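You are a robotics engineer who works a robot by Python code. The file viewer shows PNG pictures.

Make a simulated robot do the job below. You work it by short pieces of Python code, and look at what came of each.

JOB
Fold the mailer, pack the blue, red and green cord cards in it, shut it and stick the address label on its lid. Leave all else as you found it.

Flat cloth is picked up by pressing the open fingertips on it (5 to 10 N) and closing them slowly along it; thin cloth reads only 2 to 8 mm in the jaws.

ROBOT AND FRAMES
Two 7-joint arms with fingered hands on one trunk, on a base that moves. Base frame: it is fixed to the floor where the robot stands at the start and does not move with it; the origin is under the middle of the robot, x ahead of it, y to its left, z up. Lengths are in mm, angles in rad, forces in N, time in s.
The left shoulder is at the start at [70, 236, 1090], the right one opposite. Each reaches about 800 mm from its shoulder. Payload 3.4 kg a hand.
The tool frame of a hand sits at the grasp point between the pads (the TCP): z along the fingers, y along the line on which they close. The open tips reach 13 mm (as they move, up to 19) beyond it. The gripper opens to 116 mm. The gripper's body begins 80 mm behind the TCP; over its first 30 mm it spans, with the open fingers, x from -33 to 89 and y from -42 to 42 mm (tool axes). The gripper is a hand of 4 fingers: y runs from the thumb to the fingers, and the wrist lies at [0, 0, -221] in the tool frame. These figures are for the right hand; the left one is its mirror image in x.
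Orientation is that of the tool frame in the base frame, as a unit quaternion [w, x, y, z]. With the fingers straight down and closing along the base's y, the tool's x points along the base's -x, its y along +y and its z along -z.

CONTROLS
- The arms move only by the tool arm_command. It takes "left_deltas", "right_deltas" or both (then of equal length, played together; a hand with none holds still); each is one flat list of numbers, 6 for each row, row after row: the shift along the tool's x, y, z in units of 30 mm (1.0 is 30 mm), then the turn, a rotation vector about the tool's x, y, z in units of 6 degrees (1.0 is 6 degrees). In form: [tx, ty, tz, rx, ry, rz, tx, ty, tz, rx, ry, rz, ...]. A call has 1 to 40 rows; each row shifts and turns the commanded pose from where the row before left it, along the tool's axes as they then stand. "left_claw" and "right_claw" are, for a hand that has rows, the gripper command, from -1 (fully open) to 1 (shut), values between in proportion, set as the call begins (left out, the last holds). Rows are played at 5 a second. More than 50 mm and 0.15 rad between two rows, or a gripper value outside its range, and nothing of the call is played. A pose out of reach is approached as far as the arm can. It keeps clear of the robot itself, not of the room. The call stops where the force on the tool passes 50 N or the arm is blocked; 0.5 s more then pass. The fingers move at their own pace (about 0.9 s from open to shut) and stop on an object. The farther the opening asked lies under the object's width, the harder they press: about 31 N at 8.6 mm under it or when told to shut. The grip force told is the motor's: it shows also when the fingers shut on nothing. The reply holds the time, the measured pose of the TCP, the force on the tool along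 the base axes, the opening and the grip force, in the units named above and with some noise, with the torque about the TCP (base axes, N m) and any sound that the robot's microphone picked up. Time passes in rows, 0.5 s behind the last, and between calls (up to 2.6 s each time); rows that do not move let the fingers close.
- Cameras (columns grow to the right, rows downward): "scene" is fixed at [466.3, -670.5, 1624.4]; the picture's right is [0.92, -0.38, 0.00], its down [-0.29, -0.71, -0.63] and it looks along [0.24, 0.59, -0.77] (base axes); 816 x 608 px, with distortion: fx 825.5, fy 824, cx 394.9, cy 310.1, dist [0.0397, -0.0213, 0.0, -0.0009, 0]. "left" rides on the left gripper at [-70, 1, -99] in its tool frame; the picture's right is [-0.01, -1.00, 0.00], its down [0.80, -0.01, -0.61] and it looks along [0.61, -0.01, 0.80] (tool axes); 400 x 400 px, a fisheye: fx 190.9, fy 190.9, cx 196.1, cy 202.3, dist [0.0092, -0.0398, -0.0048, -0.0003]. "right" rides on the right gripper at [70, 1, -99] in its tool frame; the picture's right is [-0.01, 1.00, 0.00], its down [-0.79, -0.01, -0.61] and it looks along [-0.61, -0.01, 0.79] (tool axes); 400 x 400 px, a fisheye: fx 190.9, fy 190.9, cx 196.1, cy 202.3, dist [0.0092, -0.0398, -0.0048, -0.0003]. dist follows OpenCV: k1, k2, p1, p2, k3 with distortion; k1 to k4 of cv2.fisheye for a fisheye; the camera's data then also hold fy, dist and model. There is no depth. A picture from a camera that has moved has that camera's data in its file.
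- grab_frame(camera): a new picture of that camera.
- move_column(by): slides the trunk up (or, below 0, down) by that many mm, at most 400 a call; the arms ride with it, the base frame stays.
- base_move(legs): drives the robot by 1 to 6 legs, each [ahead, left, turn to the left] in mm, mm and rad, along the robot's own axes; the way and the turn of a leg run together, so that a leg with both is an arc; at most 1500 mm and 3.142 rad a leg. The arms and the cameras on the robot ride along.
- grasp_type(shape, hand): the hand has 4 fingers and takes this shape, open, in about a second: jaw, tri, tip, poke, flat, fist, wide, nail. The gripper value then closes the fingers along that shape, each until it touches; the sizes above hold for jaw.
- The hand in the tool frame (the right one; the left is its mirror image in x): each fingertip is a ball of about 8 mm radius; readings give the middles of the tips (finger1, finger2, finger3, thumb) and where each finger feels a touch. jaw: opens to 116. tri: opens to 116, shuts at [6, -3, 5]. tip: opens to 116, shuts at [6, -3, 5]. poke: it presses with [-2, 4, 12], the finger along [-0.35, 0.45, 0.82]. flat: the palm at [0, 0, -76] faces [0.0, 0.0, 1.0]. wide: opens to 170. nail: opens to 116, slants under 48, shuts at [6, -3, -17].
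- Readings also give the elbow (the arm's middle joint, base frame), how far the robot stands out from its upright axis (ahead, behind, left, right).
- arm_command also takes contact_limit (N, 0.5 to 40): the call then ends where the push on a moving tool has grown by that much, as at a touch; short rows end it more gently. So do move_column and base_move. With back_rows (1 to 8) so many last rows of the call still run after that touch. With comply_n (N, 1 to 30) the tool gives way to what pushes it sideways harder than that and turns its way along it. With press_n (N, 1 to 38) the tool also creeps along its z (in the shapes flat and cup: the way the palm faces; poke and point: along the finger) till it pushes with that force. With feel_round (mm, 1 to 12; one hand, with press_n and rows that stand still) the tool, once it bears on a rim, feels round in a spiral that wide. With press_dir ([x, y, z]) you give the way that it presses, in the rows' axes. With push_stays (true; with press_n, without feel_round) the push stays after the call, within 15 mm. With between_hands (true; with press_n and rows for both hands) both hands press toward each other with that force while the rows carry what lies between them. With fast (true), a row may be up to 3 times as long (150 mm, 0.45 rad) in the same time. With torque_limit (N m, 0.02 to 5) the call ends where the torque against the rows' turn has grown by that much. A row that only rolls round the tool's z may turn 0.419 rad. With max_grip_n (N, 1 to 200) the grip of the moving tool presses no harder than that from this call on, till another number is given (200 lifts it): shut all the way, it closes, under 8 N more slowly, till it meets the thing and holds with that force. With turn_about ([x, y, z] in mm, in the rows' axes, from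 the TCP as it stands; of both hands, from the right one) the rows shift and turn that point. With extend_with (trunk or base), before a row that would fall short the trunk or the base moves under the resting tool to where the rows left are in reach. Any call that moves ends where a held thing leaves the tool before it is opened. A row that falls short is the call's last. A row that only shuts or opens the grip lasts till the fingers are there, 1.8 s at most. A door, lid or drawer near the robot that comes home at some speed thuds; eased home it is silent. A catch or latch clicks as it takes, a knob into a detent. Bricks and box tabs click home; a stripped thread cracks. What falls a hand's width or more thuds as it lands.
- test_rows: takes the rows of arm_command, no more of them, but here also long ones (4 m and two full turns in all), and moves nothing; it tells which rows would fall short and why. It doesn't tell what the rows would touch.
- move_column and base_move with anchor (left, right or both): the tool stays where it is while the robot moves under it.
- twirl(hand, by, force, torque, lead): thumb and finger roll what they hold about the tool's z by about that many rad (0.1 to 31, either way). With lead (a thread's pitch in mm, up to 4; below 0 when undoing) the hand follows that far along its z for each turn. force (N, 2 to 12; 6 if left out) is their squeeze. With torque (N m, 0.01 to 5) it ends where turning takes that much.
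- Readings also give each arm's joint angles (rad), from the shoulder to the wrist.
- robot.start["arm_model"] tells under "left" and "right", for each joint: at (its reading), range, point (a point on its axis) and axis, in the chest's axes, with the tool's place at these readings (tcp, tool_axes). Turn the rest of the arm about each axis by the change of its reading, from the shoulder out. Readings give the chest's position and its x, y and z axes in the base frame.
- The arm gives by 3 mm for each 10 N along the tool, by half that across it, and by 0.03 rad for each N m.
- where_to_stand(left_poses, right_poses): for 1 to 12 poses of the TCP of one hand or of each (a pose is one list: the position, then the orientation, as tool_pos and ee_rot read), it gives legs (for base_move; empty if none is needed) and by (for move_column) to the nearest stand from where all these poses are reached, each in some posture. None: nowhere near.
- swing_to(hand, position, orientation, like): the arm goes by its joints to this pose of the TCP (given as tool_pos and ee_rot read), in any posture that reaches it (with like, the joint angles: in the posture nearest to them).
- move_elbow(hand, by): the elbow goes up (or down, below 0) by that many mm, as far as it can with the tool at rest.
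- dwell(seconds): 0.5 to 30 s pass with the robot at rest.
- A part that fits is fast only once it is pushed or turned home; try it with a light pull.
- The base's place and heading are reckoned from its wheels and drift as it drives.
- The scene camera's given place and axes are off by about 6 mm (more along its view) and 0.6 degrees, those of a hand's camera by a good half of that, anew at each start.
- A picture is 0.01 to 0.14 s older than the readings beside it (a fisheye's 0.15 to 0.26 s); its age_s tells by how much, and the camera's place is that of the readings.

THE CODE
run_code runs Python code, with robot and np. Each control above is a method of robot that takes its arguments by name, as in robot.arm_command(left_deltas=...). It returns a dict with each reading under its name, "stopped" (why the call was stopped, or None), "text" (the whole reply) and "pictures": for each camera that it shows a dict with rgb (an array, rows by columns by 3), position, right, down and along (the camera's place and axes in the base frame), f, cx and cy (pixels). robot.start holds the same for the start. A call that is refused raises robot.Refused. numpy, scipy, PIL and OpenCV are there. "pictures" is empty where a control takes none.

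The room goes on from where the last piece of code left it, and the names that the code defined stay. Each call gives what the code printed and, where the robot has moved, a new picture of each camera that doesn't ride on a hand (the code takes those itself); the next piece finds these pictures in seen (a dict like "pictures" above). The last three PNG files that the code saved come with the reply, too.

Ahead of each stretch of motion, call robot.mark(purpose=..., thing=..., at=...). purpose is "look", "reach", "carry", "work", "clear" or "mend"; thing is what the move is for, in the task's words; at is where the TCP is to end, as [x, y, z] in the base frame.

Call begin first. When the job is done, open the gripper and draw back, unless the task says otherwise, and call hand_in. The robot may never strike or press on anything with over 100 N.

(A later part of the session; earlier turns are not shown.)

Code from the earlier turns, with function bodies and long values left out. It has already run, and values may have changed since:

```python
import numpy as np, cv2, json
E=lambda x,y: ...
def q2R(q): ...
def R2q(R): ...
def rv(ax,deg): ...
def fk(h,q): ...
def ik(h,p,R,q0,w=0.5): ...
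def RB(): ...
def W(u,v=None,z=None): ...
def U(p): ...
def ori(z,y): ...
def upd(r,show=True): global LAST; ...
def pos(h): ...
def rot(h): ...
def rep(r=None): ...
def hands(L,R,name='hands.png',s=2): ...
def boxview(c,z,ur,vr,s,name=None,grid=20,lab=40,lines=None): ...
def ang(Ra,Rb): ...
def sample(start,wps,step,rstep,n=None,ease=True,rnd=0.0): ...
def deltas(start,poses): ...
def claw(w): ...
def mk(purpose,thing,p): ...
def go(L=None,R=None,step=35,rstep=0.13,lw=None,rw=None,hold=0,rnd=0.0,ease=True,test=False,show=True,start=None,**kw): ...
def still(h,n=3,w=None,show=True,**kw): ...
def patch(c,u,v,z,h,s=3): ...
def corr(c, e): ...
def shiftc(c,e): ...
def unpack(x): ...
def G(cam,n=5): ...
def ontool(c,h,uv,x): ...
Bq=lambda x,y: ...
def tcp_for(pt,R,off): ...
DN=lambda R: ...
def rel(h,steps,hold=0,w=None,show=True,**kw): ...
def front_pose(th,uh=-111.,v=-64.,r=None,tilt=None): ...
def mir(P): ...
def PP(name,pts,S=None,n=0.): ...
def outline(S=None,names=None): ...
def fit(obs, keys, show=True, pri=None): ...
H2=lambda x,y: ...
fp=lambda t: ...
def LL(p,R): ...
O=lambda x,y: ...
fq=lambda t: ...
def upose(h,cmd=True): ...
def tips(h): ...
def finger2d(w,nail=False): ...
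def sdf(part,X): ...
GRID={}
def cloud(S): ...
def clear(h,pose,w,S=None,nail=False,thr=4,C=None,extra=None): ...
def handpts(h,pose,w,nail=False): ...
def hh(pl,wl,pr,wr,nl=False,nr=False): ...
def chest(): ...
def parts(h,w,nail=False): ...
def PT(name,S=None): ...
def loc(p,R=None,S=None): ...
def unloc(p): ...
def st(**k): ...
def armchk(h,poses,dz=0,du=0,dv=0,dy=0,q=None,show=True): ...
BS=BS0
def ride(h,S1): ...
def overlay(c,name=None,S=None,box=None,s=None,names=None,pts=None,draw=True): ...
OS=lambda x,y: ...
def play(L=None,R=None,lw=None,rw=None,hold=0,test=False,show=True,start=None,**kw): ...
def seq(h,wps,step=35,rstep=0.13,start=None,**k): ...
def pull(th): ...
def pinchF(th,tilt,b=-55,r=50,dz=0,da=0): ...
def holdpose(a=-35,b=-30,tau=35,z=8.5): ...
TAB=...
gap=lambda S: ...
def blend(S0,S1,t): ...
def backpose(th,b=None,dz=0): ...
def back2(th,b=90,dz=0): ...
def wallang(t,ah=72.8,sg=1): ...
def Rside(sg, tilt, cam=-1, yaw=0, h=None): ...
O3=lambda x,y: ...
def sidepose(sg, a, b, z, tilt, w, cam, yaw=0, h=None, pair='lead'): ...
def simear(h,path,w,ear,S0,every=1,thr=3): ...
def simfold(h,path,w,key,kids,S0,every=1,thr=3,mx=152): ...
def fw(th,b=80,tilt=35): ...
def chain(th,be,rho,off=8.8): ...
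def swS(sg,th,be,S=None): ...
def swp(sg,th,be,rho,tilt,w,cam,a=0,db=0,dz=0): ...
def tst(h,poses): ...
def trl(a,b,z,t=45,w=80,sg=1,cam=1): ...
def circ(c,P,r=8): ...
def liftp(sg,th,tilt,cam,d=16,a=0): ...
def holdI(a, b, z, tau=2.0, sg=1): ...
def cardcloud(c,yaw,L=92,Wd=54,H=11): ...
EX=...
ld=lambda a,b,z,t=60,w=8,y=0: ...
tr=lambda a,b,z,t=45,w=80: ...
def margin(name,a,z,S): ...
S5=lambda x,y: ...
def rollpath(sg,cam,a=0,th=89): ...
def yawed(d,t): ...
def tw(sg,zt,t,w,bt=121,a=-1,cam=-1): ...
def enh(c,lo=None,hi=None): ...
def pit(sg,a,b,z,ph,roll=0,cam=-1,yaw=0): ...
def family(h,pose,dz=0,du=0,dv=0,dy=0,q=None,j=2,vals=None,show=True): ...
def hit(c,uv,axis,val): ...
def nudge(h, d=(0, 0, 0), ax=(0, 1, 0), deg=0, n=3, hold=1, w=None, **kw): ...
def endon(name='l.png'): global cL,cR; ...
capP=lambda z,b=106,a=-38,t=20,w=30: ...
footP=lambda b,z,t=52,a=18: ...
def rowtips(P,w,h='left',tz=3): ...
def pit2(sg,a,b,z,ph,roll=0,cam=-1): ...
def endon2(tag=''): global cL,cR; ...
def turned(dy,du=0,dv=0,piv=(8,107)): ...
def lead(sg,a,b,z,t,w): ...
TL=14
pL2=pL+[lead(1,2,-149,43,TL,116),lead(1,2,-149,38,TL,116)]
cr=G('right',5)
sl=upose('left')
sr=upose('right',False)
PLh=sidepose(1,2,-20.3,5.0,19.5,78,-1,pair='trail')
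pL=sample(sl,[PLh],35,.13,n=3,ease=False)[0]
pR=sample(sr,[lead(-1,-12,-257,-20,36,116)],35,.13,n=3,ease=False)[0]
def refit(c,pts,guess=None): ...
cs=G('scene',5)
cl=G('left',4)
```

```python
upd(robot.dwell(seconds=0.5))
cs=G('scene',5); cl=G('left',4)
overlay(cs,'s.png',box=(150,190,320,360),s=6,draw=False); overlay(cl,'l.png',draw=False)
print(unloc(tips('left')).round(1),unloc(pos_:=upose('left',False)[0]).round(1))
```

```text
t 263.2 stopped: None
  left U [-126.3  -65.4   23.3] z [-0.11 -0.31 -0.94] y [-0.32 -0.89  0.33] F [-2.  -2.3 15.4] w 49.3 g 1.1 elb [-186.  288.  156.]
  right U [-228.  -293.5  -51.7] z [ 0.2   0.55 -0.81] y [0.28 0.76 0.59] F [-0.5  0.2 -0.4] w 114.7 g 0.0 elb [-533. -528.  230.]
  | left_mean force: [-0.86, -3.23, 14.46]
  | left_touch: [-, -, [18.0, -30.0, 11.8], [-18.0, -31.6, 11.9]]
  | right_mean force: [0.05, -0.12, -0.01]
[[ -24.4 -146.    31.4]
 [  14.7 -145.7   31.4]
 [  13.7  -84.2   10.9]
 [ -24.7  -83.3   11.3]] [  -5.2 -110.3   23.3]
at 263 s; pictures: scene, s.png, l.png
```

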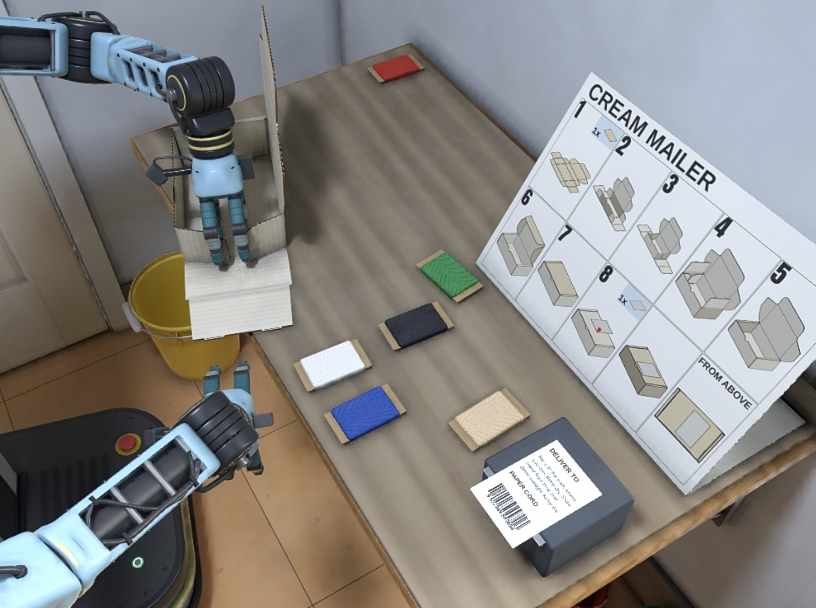

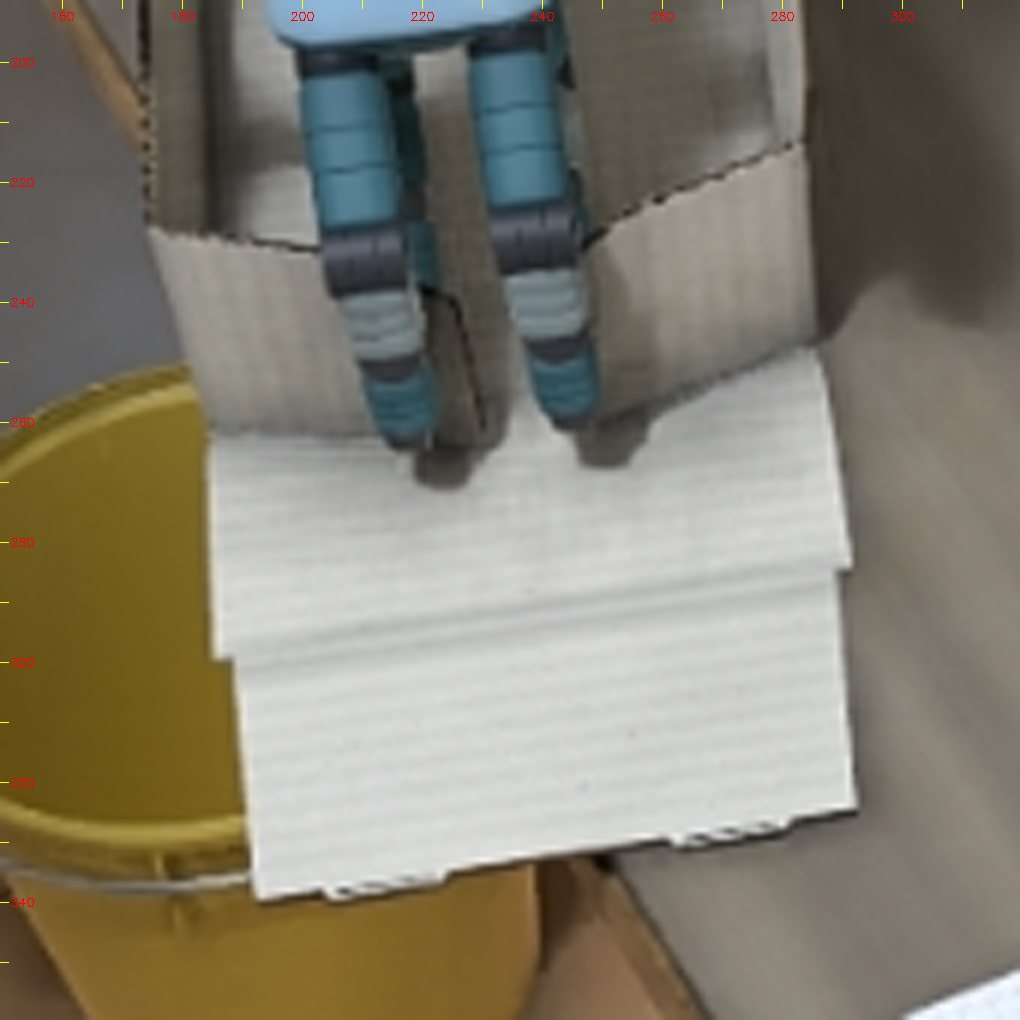

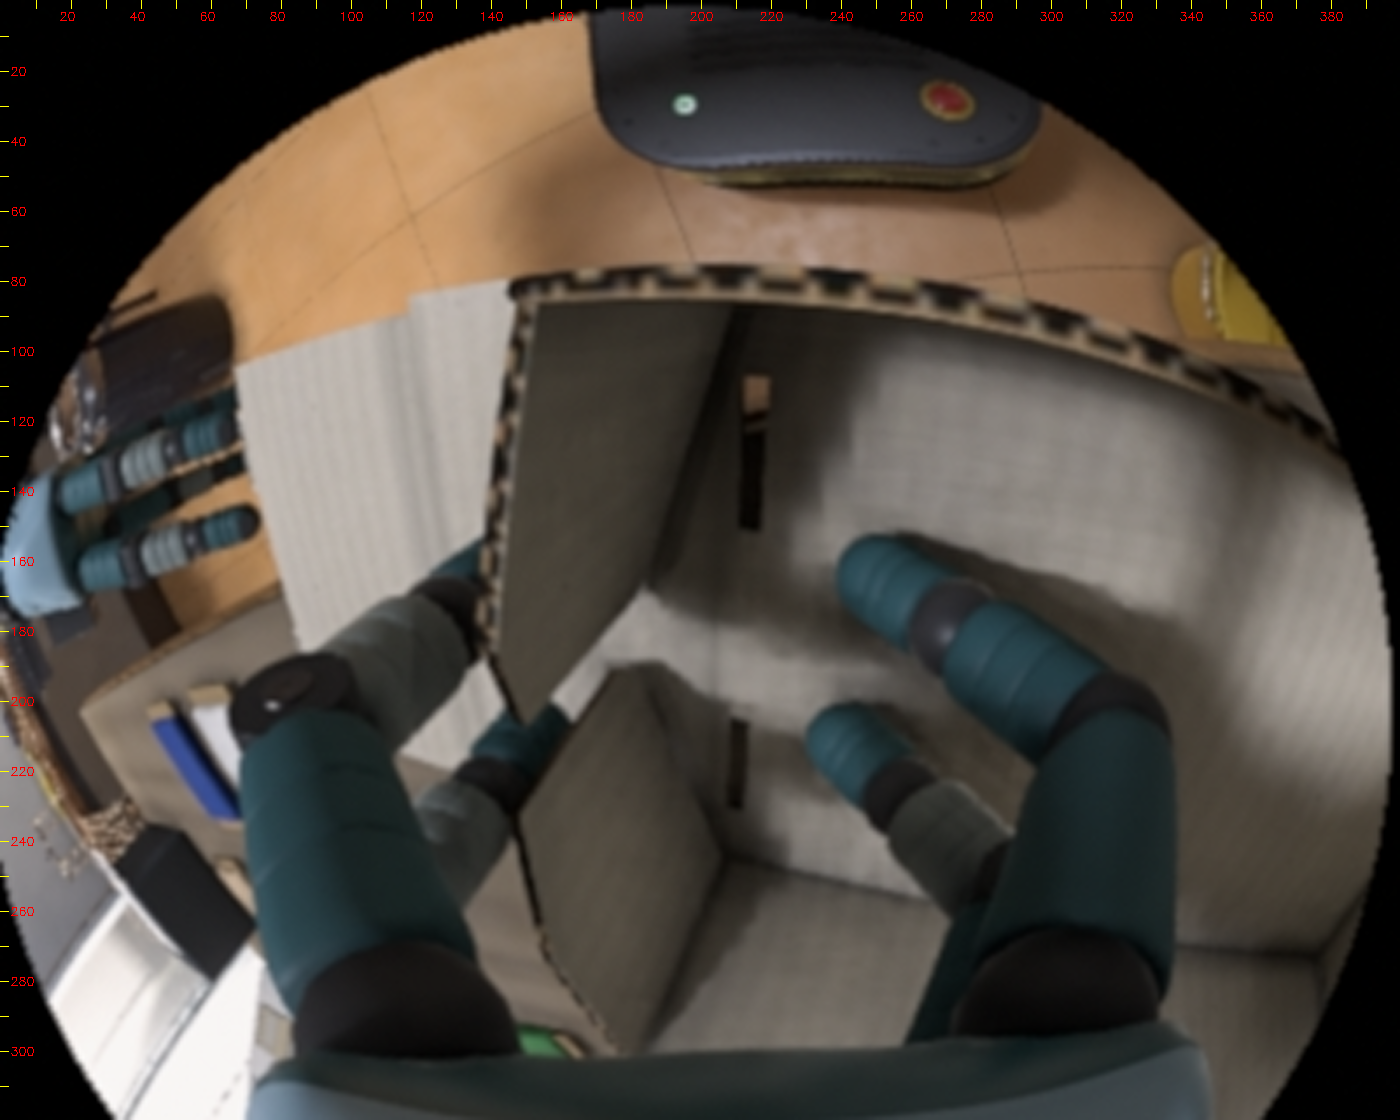

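```python
refit(cs,[((184.5,261.5),'base',(-73.5,-110.5)),((285.3,247.5),'base',(73.5,-110.5)),((291.3,284.2),'oR',(73.5,-179)),((292.2,324),'iR',(66,-253.5)),((192,339.3),'iR',(-66,-253.5)),((185.2,299.3),'oR',(-73.5,-179))])
Q=rv((0,0,1),BS['yaw']); tl=unloc(tips('left')); print(tl.round(1))
sl=upose('left',False); sr=upose('right',False)
d=np.array([0.5-tl[:2,0].mean(),-112-tl[:2,1].mean(),-1.0]); print(d)
pL=[(sl[0]+Q@d*t,sl[1]) for t in(.12,.34,.56,.78,1)]
PRu=lead(-1,-34,-258,-20,36,116); print(clear('right',PRu,116,thr=12,extra=EX))
pR=sample(sr,[PRu],35,.13,n=5)[0]
mk('work','mailer right ears (hold them in)',pL[-1][0])
play(L=pL,R=pR,hold=1,start={'left':sl,'right':sr})
cs=G('scene',5); overlay(cs,'s.png',S=st(eFR=95,eBR=95),box=(130,110,330,400),s=4)
cl=G('left',4); overlay(cl,'l.png',S=st(eFR=95,eBR=95))
print(unloc(tips('left')).round(1),unloc(tips('right')).round(1))
```

```text
{'u': -85.8, 'v': 32.3, 'yaw': -19.7} [2.2 1.8 2.1 0.5 0.3 1.5]
[[ -24.6 -141.1   31.4]
 [  14.5 -141.2   31.4]
 [  14.1  -79.7   10.9]
 [ -24.3  -78.4   11.3]]
[ 5.5475768 29.1533377 -1.       ]
[(8.6, 'iR', 'f2d'), (8.7, 'iR', 'f1d'), (9.2, 'iR', 'f1m'), (9.2, 'iR', 'f2m')]
t 264.7 stopped: None
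  left U [-111.6  -41.    23.9] z [-0.11 -0.31 -0.94] y [-0.32 -0.89  0.33] F [-3.4 -3.6 17.7] w 47.8 g 0.3 elb [-192.  306.  162.]
  right U [-224.5 -252.1  -55.1] z [ 0.2   0.56 -0.81] y [0.27 0.76 0.59] F [-0.2 -0.1 -0.4] w 114.7 g 0.1 elb [-521. -518.  209.]
  | left_touch: [-, -, [18.4, -30.2, 11.3], [-18.3, -29.7, 11.4]]
  | left joints allow a turn about the tool's z of: [5.411, -0.698]
  | right joints allow a turn about the tool's z of: [3.84, -2.094]
[[ -19.1 -113.5   32.6]
 [  18.7 -114.2   30.9]
 [  19.7  -51.8   11.6]
 [ -18.6  -52.3   12.7]] [[ -53.5 -258.   -19.3]
 [ -15.9 -257.5  -19.8]
 [ -15.6 -364.7  -98.2]
 [ -53.6 -365.   -97. ]]
at 265 s; pictures: scene, s.png, l.png
```

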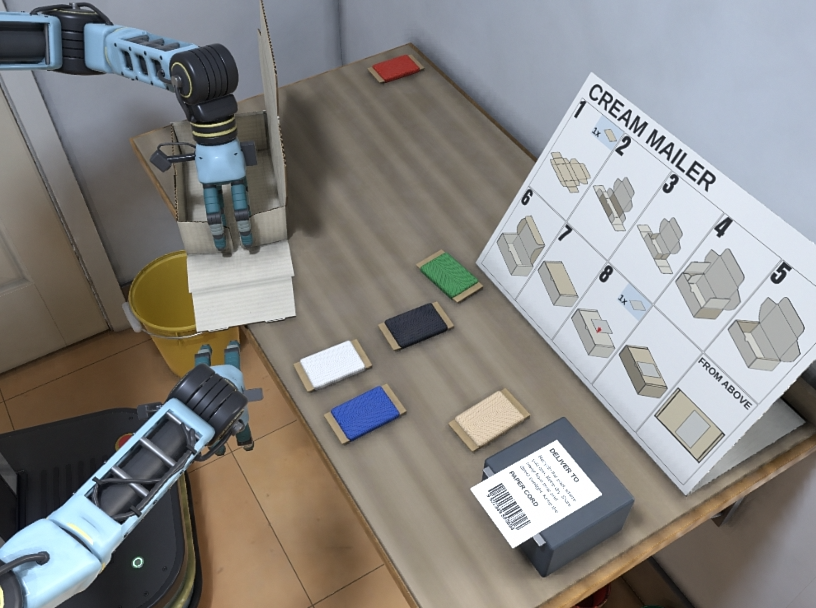

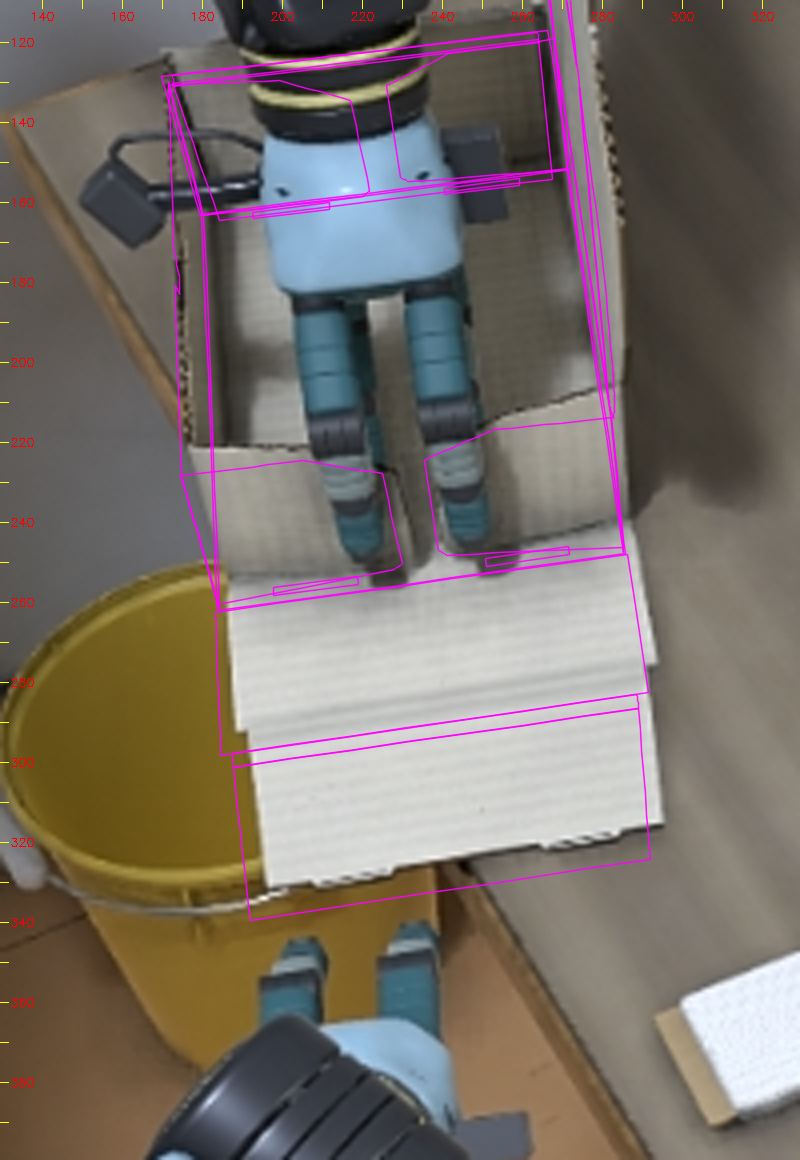

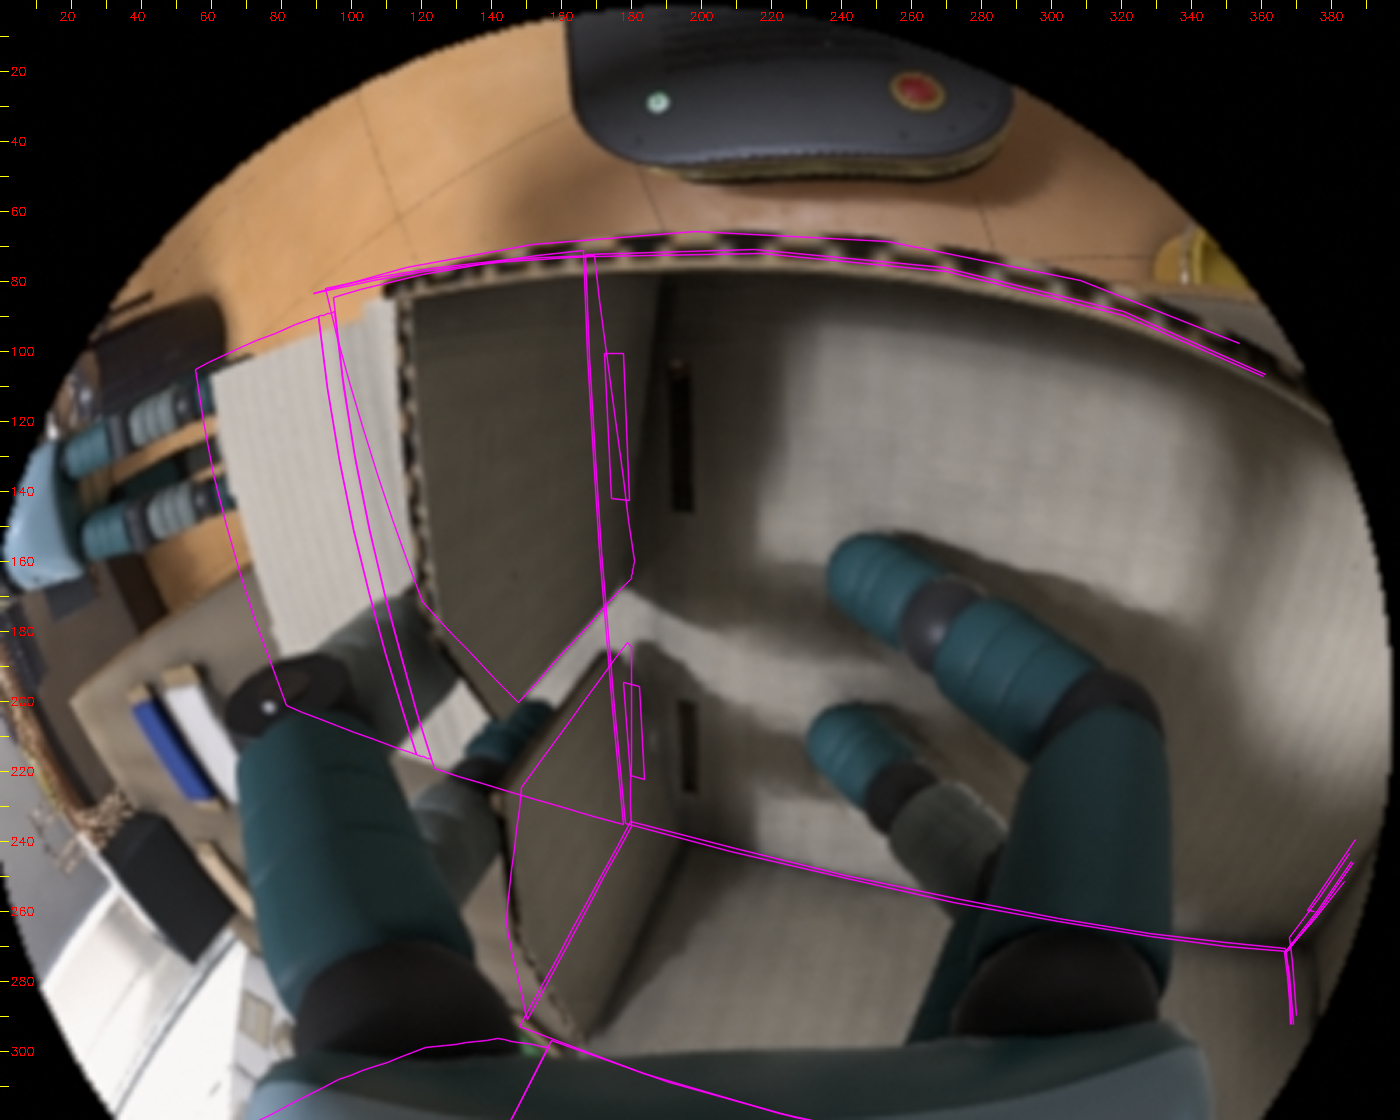

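```python
refit(cs,[((186.3,253),'base',(-73.5,-110.5)),((287.3,239),'base',(73.5,-110.5)),((293.7,275),'oR',(73.5,-179)),((295.2,315),'iR',(66,-253.5)),((196,331),'iR',(-66,-253.5)),((188.3,292),'oR',(-73.5,-179))],(3,15,0))
print(unloc(tips('left')).round(1))
mk('work','mailer right ears (pinch them in)',upose('left')[0])
rel('left',[(0,0,-2.5),(0,0,-1.5),(0,0,-1.2),(0,0,-1.0)],hold=4,w=0,max_grip_n=5)
cs=G('scene',5); overlay(cs,'s.png',S=st(eFR=98,eBR=98),box=(130,110,330,400),s=4)
cl=G('left',4); overlay(cl,'l.png',S=st(eFR=98,eBR=98))
print(unloc(tips('left')).round(1),unloc(tips('right')).round(1))
```

```text
{'u': -78.5, 'v': 45.3, 'yaw': -19.0} [3.3 1.9 1.2 0.3 0.3 2.3]
[[ -23.3 -127.9   32.6]
 [  14.5 -129.    30.9]
 [  16.3  -66.6   11.6]
 [ -22.   -66.7   12.7]]
t 266.4 stopped: None
  left U [-108.4  -37.7   14.9] z [-0.12 -0.32 -0.94] y [-0.32 -0.88  0.34] F [ 1.2  2.8 10.2] w 13.8 g 4.9 elb [-192.  307.  157.]
  right U [-222.7 -251.8  -55. ] z [ 0.2   0.55 -0.81] y [0.27 0.76 0.59] F [-0.5 -0.8  0.6] w 114.7 g 0.1 elb [-521. -522.  207.]
  | left_mean force: [0.95, 3.45, 11.13]
  | left_touch: [[-20.8, 5.4, 0.4], [20.9, 4.4, -0.5], [19.2, -5.3, 9.5], [-18.1, -7.2, 10.7]]
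  | right_mean force: [-0.05, 0.14, -0.14]
  | left joints allow a turn about the tool's z of: [5.411, -0.524]
[[ -20.6 -100.6   16.8]
 [  16.7 -100.7   16.5]
 [  17.2  -82.6   12. ]
 [ -20.3  -80.7   11.2]] [[ -58.1 -271.1  -19.4]
 [ -20.5 -270.9  -19.8]
 [ -21.  -378.3  -97.9]
 [ -59.  -378.3  -96.8]]
at 266 s; pictures: scene, s.png, l.png
```

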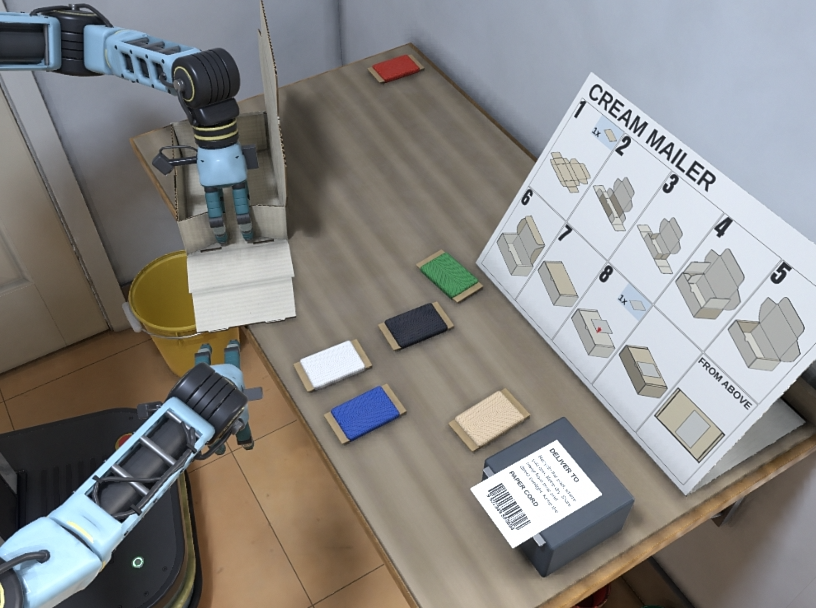

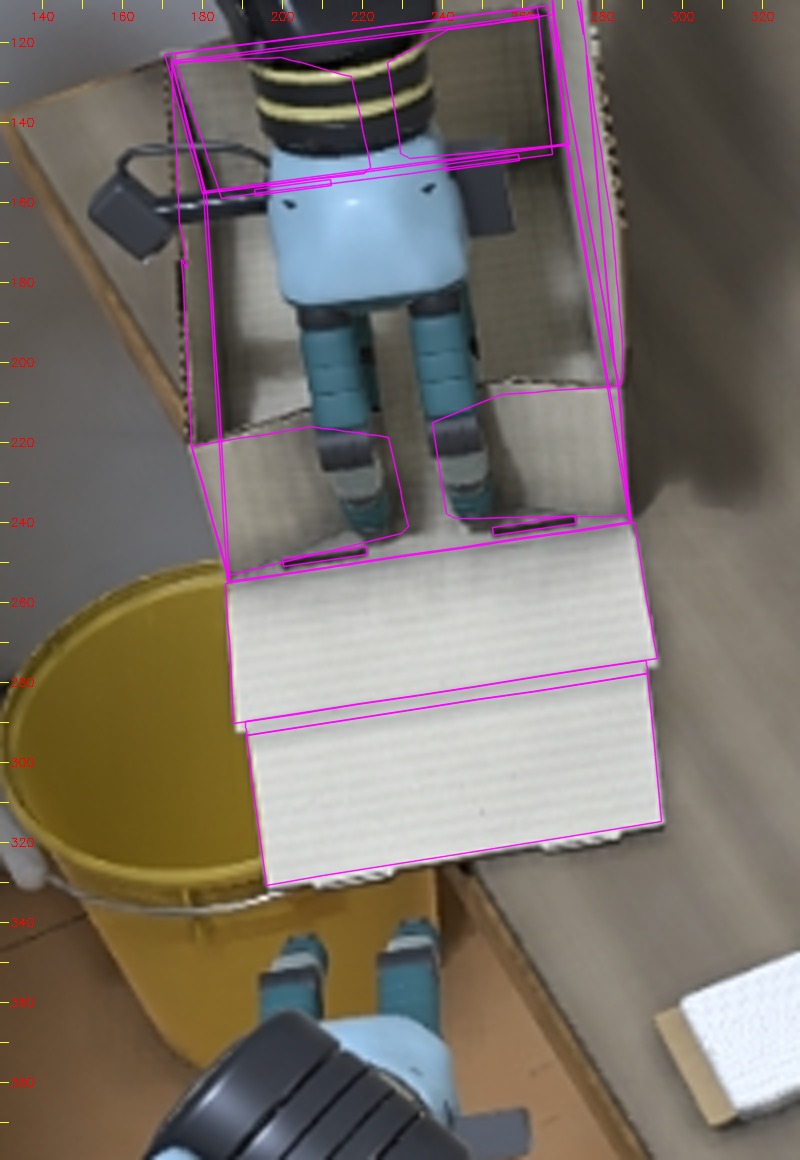

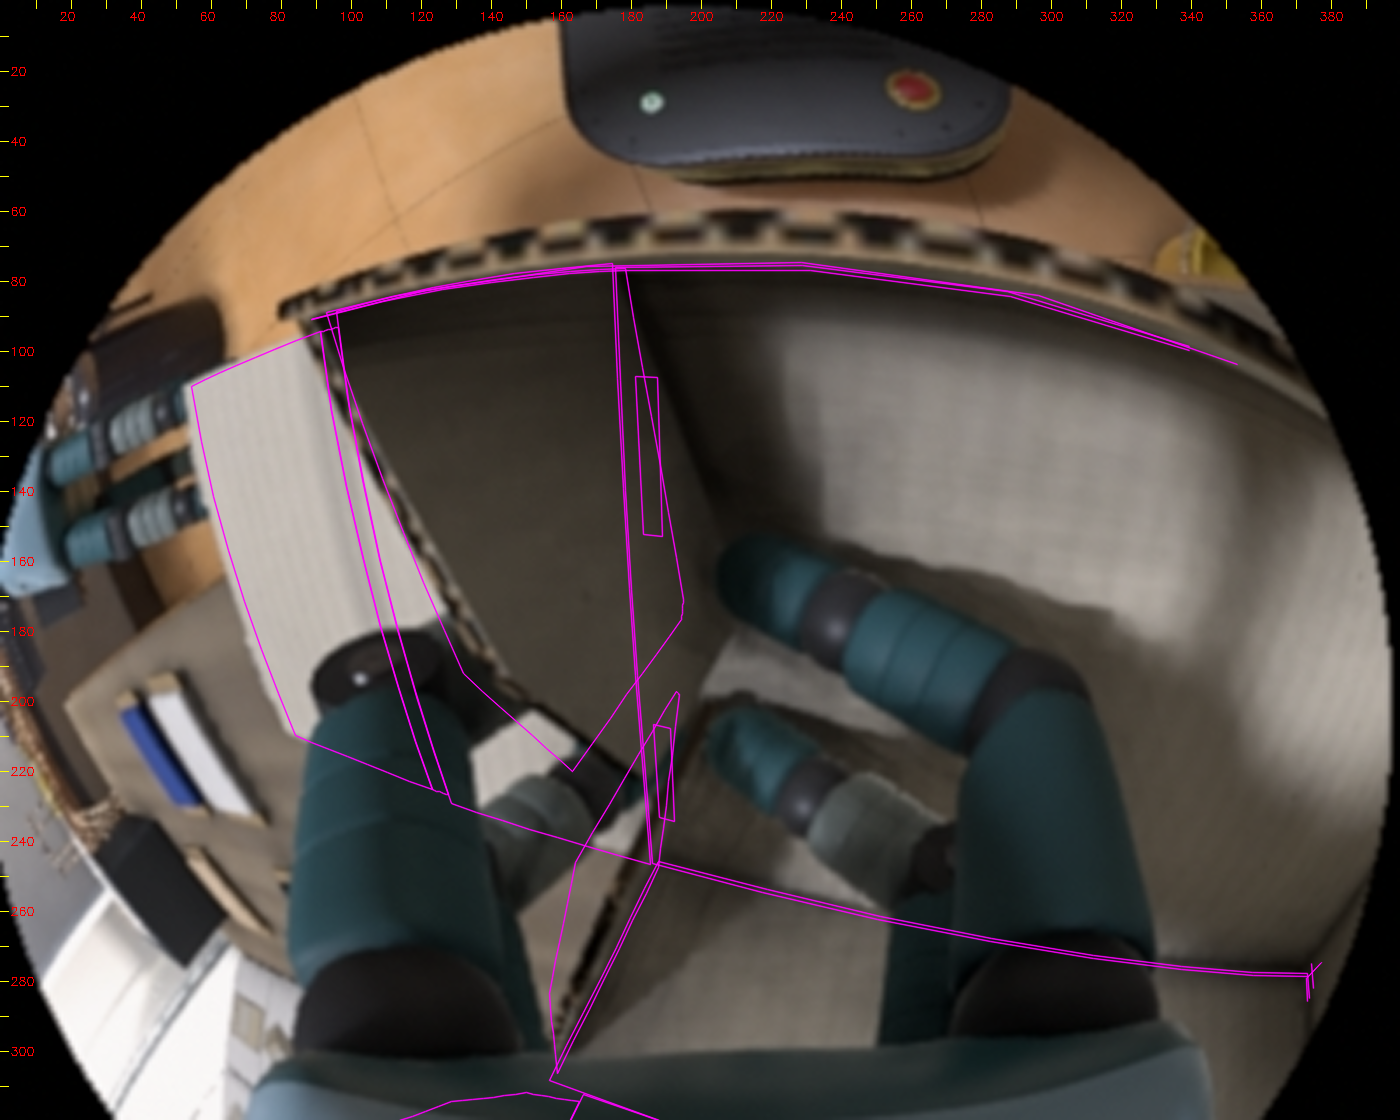

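```python
BS.update(eFR=107,eBR=107)
PLn=upose('left',False)
for th,be in[(55,36),(62,37),(68,38),(72,38),(76,38),(80,38)]:
    S=swS(-1,th,be); C={k:PP(k,GRID[k],S) for k in('oR','sR','iR')}
    print(th,clear('left',PLn,3,C=C,thr=15)[:3],hh(PLn,3,swp(-1,th,be,53,32,116,-1),116))
wR=[lead(-1,-39,-257,-19,36,116)]+[liftp(-1,th,t,-1,a=a) for th,t,a in[(0,36,-39),(10,38,-37),(20,40,-30),(30,42,-22),(40,42,-14)]]+[swp(-1,52,36,53,38,116,-1,a=-5),swp(-1,70,38,53,33,116,-1)]
for P in wR: print(unloc(P[0]).round(),rowtips(P,116,tz=5)[0],clear('right',P,116,C={'table':TAB},thr=8,extra=EX))
print(tst('right',wR))
```

```text
55 [(8.1, 'oR', 'f2d'), (8.7, 'oR', 'f1d'), (13.4, 'oR', 'f2m')] (52.3, 'f2d')
62 [(7.5, 'oR', 'f2d'), (8.2, 'oR', 'f1d'), (10.4, 'oR', 'f2m')] (40.4, 'f2d')
68 [(6.6, 'oR', 'f2d'), (7.3, 'oR', 'f1d'), (7.7, 'oR', 'f2m')] (30.5, 'f2d')
72 [(4.7, 'oR', 'f2p'), (5.4, 'oR', 'f1p'), (5.7, 'oR', 'f2m')] (23.3, 'f2d')
76 [(0.8, 'oR', 'f2p'), (1.5, 'oR', 'f1p'), (1.8, 'oR', 'f2m')] (15.4, 'f2d')
80 [(-3.1, 'oR', 'f2p'), (-2.4, 'oR', 'f1p'), (-2.1, 'oR', 'f2m')] (8.5, 'f2d')
[ -39. -313.  -54.] [ -20. -257.  -19.] []
[ -39. -304.  -52.] [ -20.  -247.5  -17.7] []
[ -37. -300.  -29.] [ -18.  -244.9    7.4] [(7.8, 'table', 'f2d')]
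[ -30. -292.   -7.] [ -11.  -238.    31.7] []
[ -22. -279.   14.] [  -3.  -227.1   54.7] []
[ -14. -265.   35.] [   5.  -212.9   75.2] [(5.0, 'table', 'f3d'), (7.4, 'table', 'f3m')]
[  -5. -221.   76.] [  14.  -165.5  112.7] []
[   0. -184.   92.] [  19. -126.  124.] []
every row is in reach
at 266 s; pictures: scene
```

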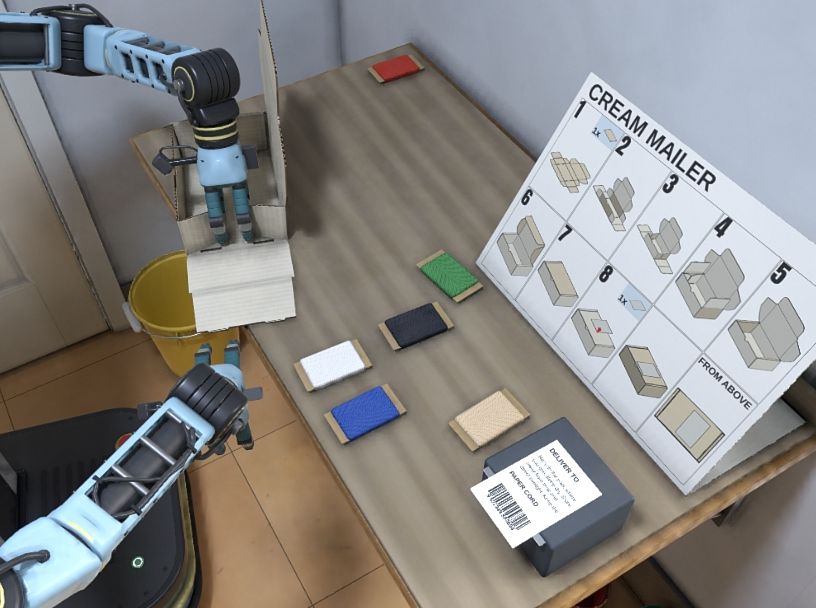

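```python
wR=[lead(-1,-39,-257,-19,36,116)]+[liftp(-1,th,t,-1,a=a) for th,t,a in[(0,36,-39),(10,38,-38),(20,40,-36),(30,42,-33),(40,42,-28)]]+[swp(-1,52,36,53,38,116,-1,a=-12)]
sl=upose('left',False); sr=upose('right',False)
pR=seq('right',wR,start=sr,step=18,rnd=0.4)
print(len(pR),[clear('right',P,116,C={'table':TAB},thr=6,extra=EX) for P in pR])
pL=[(sl[0]+np.array([0,0,-2.0]),sl[1])]
mk('work','mailer right side wall (fold it up)',pR[-1][0])
play(L=pL,R=pR,hold=0,start={'left':sl,'right':sr})
S=swS(-1,52,36)
cs=G('scene',5); overlay(cs,'s.png',S=S,box=(130,110,330,400),s=4)
cr=G('right',4); overlay(cr,'r.png',S=S,box=(0,0,400,400),s=3)
cl=G('left',4); overlay(cl,'l.png',S=S)
```

```text
12 [[], [], [], [], [], [], [], [], [], [], [], []]
t 270.1 stopped: None
  left U [-109.2  -36.9   14.3] z [-0.12 -0.32 -0.94] y [-0.32 -0.88  0.34] F [ 2.3  3.9 16.9] w 11.1 g 5.1 elb [-199.  310.  161.]
  right U [-162.  -158.7   76.6] z [ 0.2   0.58 -0.79] y [0.26 0.75 0.61] F [ 0.3 -0.6 -0.5] w 114.5 g 0.0 elb [-424. -492.  191.]
  | left_touch: [[-20.9, 6.8, 0.9], [19.8, 5.8, 1.5], [18.0, -4.2, 9.3], [-17.3, -5.4, 8.9]]
  | right_touch: [[22.0, 74.1, 10.5], -, -, -]
  | left joints allow a turn about the tool's z of: [5.411, -0.524]
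  | right joints allow a turn about the tool's z of: [3.316, -2.618]
at 270 s; pictures: scene, s.png, r.png, l.png
```

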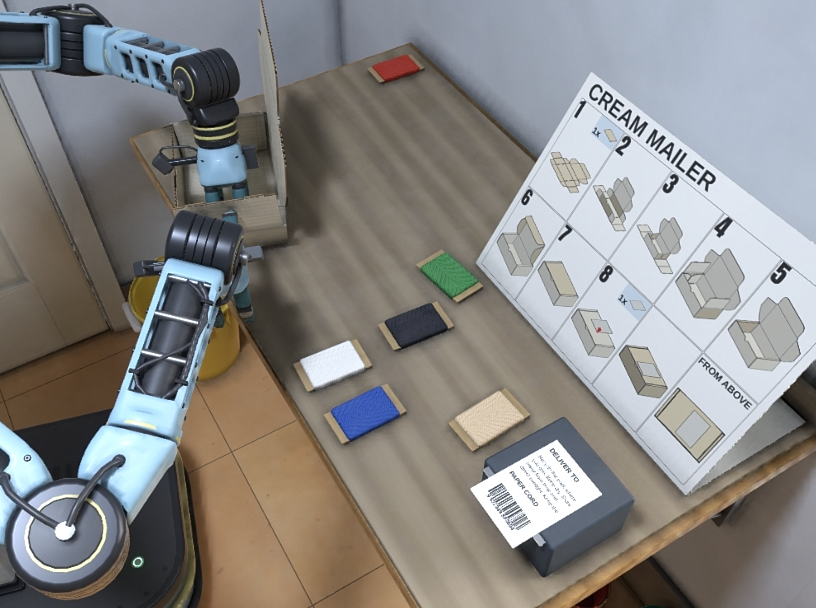

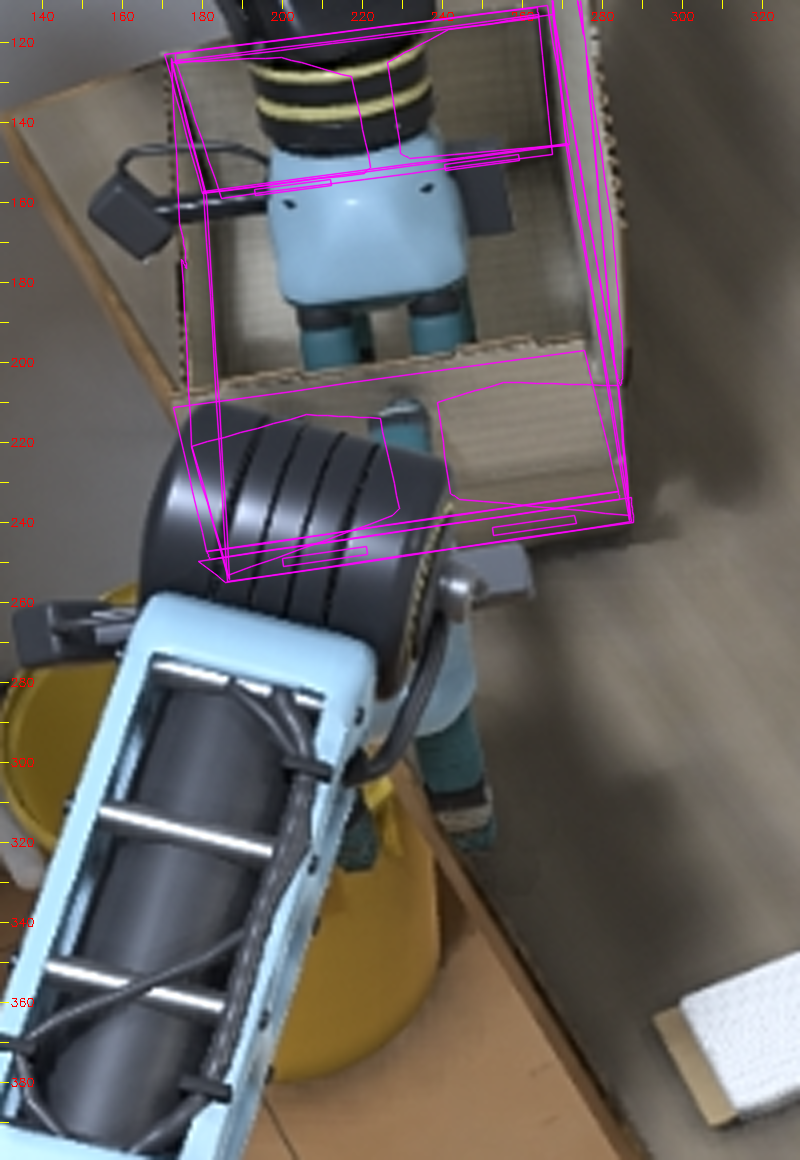

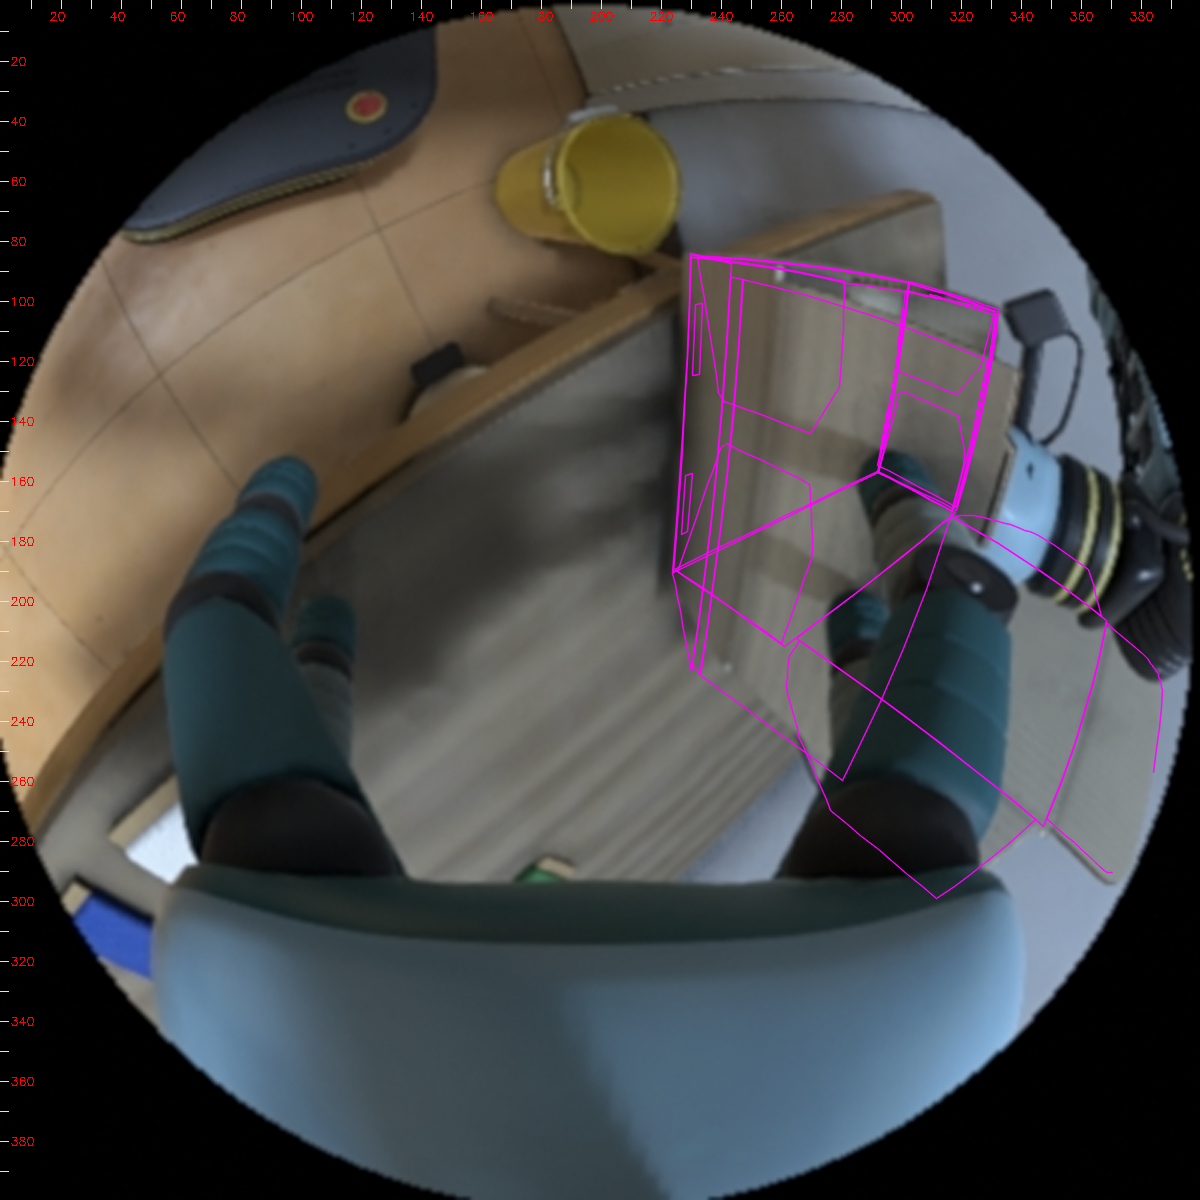

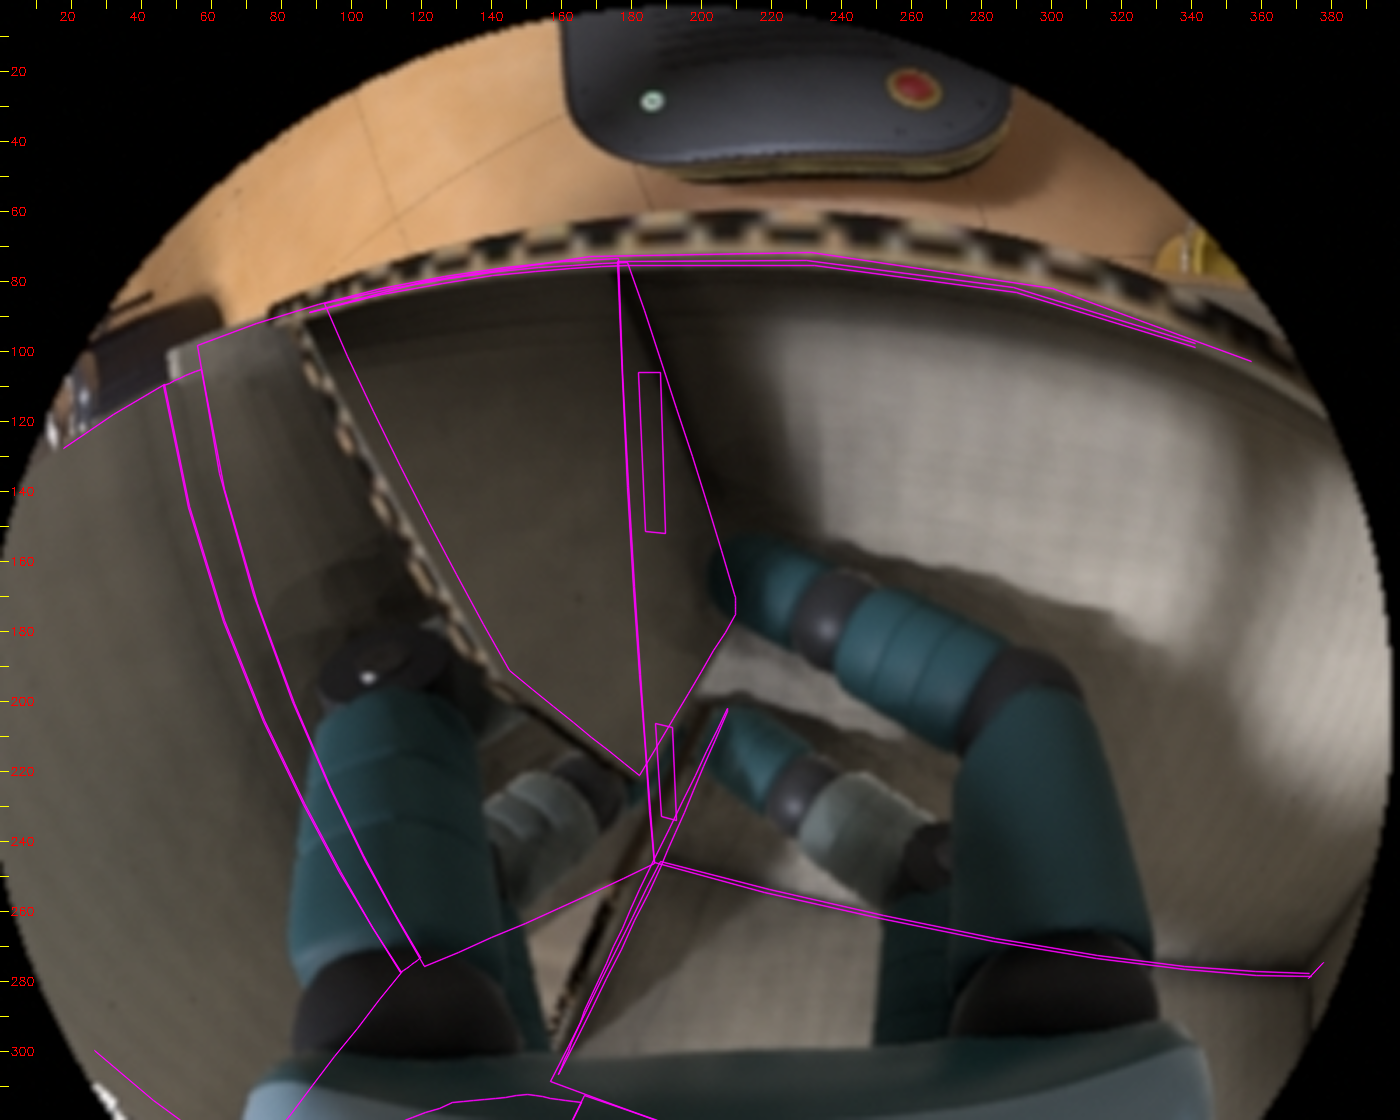

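```python
sr=upose('right',False)
pR=seq('right',[swp(-1,64,38,53,33,116,-1,a=-2)],start=sr,step=14)
mk('work','mailer right side wall (crease it)',pR[-1][0])
play(R=pR,start={'right':sr})
cs=G('scene',4); overlay(cs,'s0.png',S=swS(-1,70,28),box=(130,110,330,400),s=4)
sr=upose('right',False)
pR=seq('right',[swp(-1,45,17,53,30,58,-1,a=0)],start=sr,step=16)
mk('work','mailer right side wall (let it ease while the left hand changes its hold)',pR[-1][0])
play(R=pR,rw=58,start={'right':sr},max_grip_n=200)
S=swS(-1,45,17)
cs=G('scene',5); overlay(cs,'s.png',S=S,box=(130,110,330,400),s=4)
cr=G('right',4); overlay(cr,'r.png',S=S,box=(0,0,400,400),s=3)
print(unloc(tips('left')).round(1),unloc(tips('right')).round(1))
```

```text
t 271.1 stopped: None
  left U [-109.2  -36.9   14.4] z [-0.12 -0.32 -0.94] y [-0.32 -0.88  0.34] F [ 1.1  3.4 16. ] w 10.8 g 5.0 elb [-198.  312.  160.]
  right U [-144.4 -141.7   88.1] z [ 0.18  0.52 -0.84] y [0.28 0.79 0.55] F [-0.9 -0.4 -0.2] w 114.3 g 0.1 elb [-383. -473.  193.]
  | left_touch: [[-21.1, 6.0, 1.4], [20.2, 5.5, 1.5], [17.9, -2.7, 9.2], [-18.1, -5.0, 10.1]]
  | right_touch: [[23.4, 74.5, 10.1], -, -, -]
  | right joints allow a turn about the tool's z of: [3.316, -2.618]
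t 272.2 stopped: None
  left U [-109.3  -37.1   14.4] z [-0.12 -0.32 -0.94] y [-0.32 -0.88  0.34] F [ 0.3  3.4 17.5] w 11.7 g 5.2 elb [-198.  310.  159.]
  right U [-152.3 -172.4   83.9] z [ 0.16  0.47 -0.87] y [0.28 0.82 0.5 ] F [-1.1  0.3 -0.8] w 60.8 g 8.6 elb [-399. -484.  206.]
  | left_touch: [[-20.9, 5.0, 1.3], [19.8, 6.5, 0.9], [17.8, -4.8, 8.6], [-18.0, -5.1, 8.8]]
  | right joints allow a turn about the tool's z of: [3.316, -2.618]
[[ -21.3  -98.6   15.9]
 [  15.7 -100.4   16. ]
 [  16.   -84.2   10.5]
 [ -21.3  -82.    11.7]] [[ -18.3 -194.9   98.9]
 [  19.2 -192.6   98.7]
 [  20.5 -261.1   60.1]
 [ -18.1 -260.3   60.7]]
at 272 s; pictures: scene, s0.png, s.png, r.png
```

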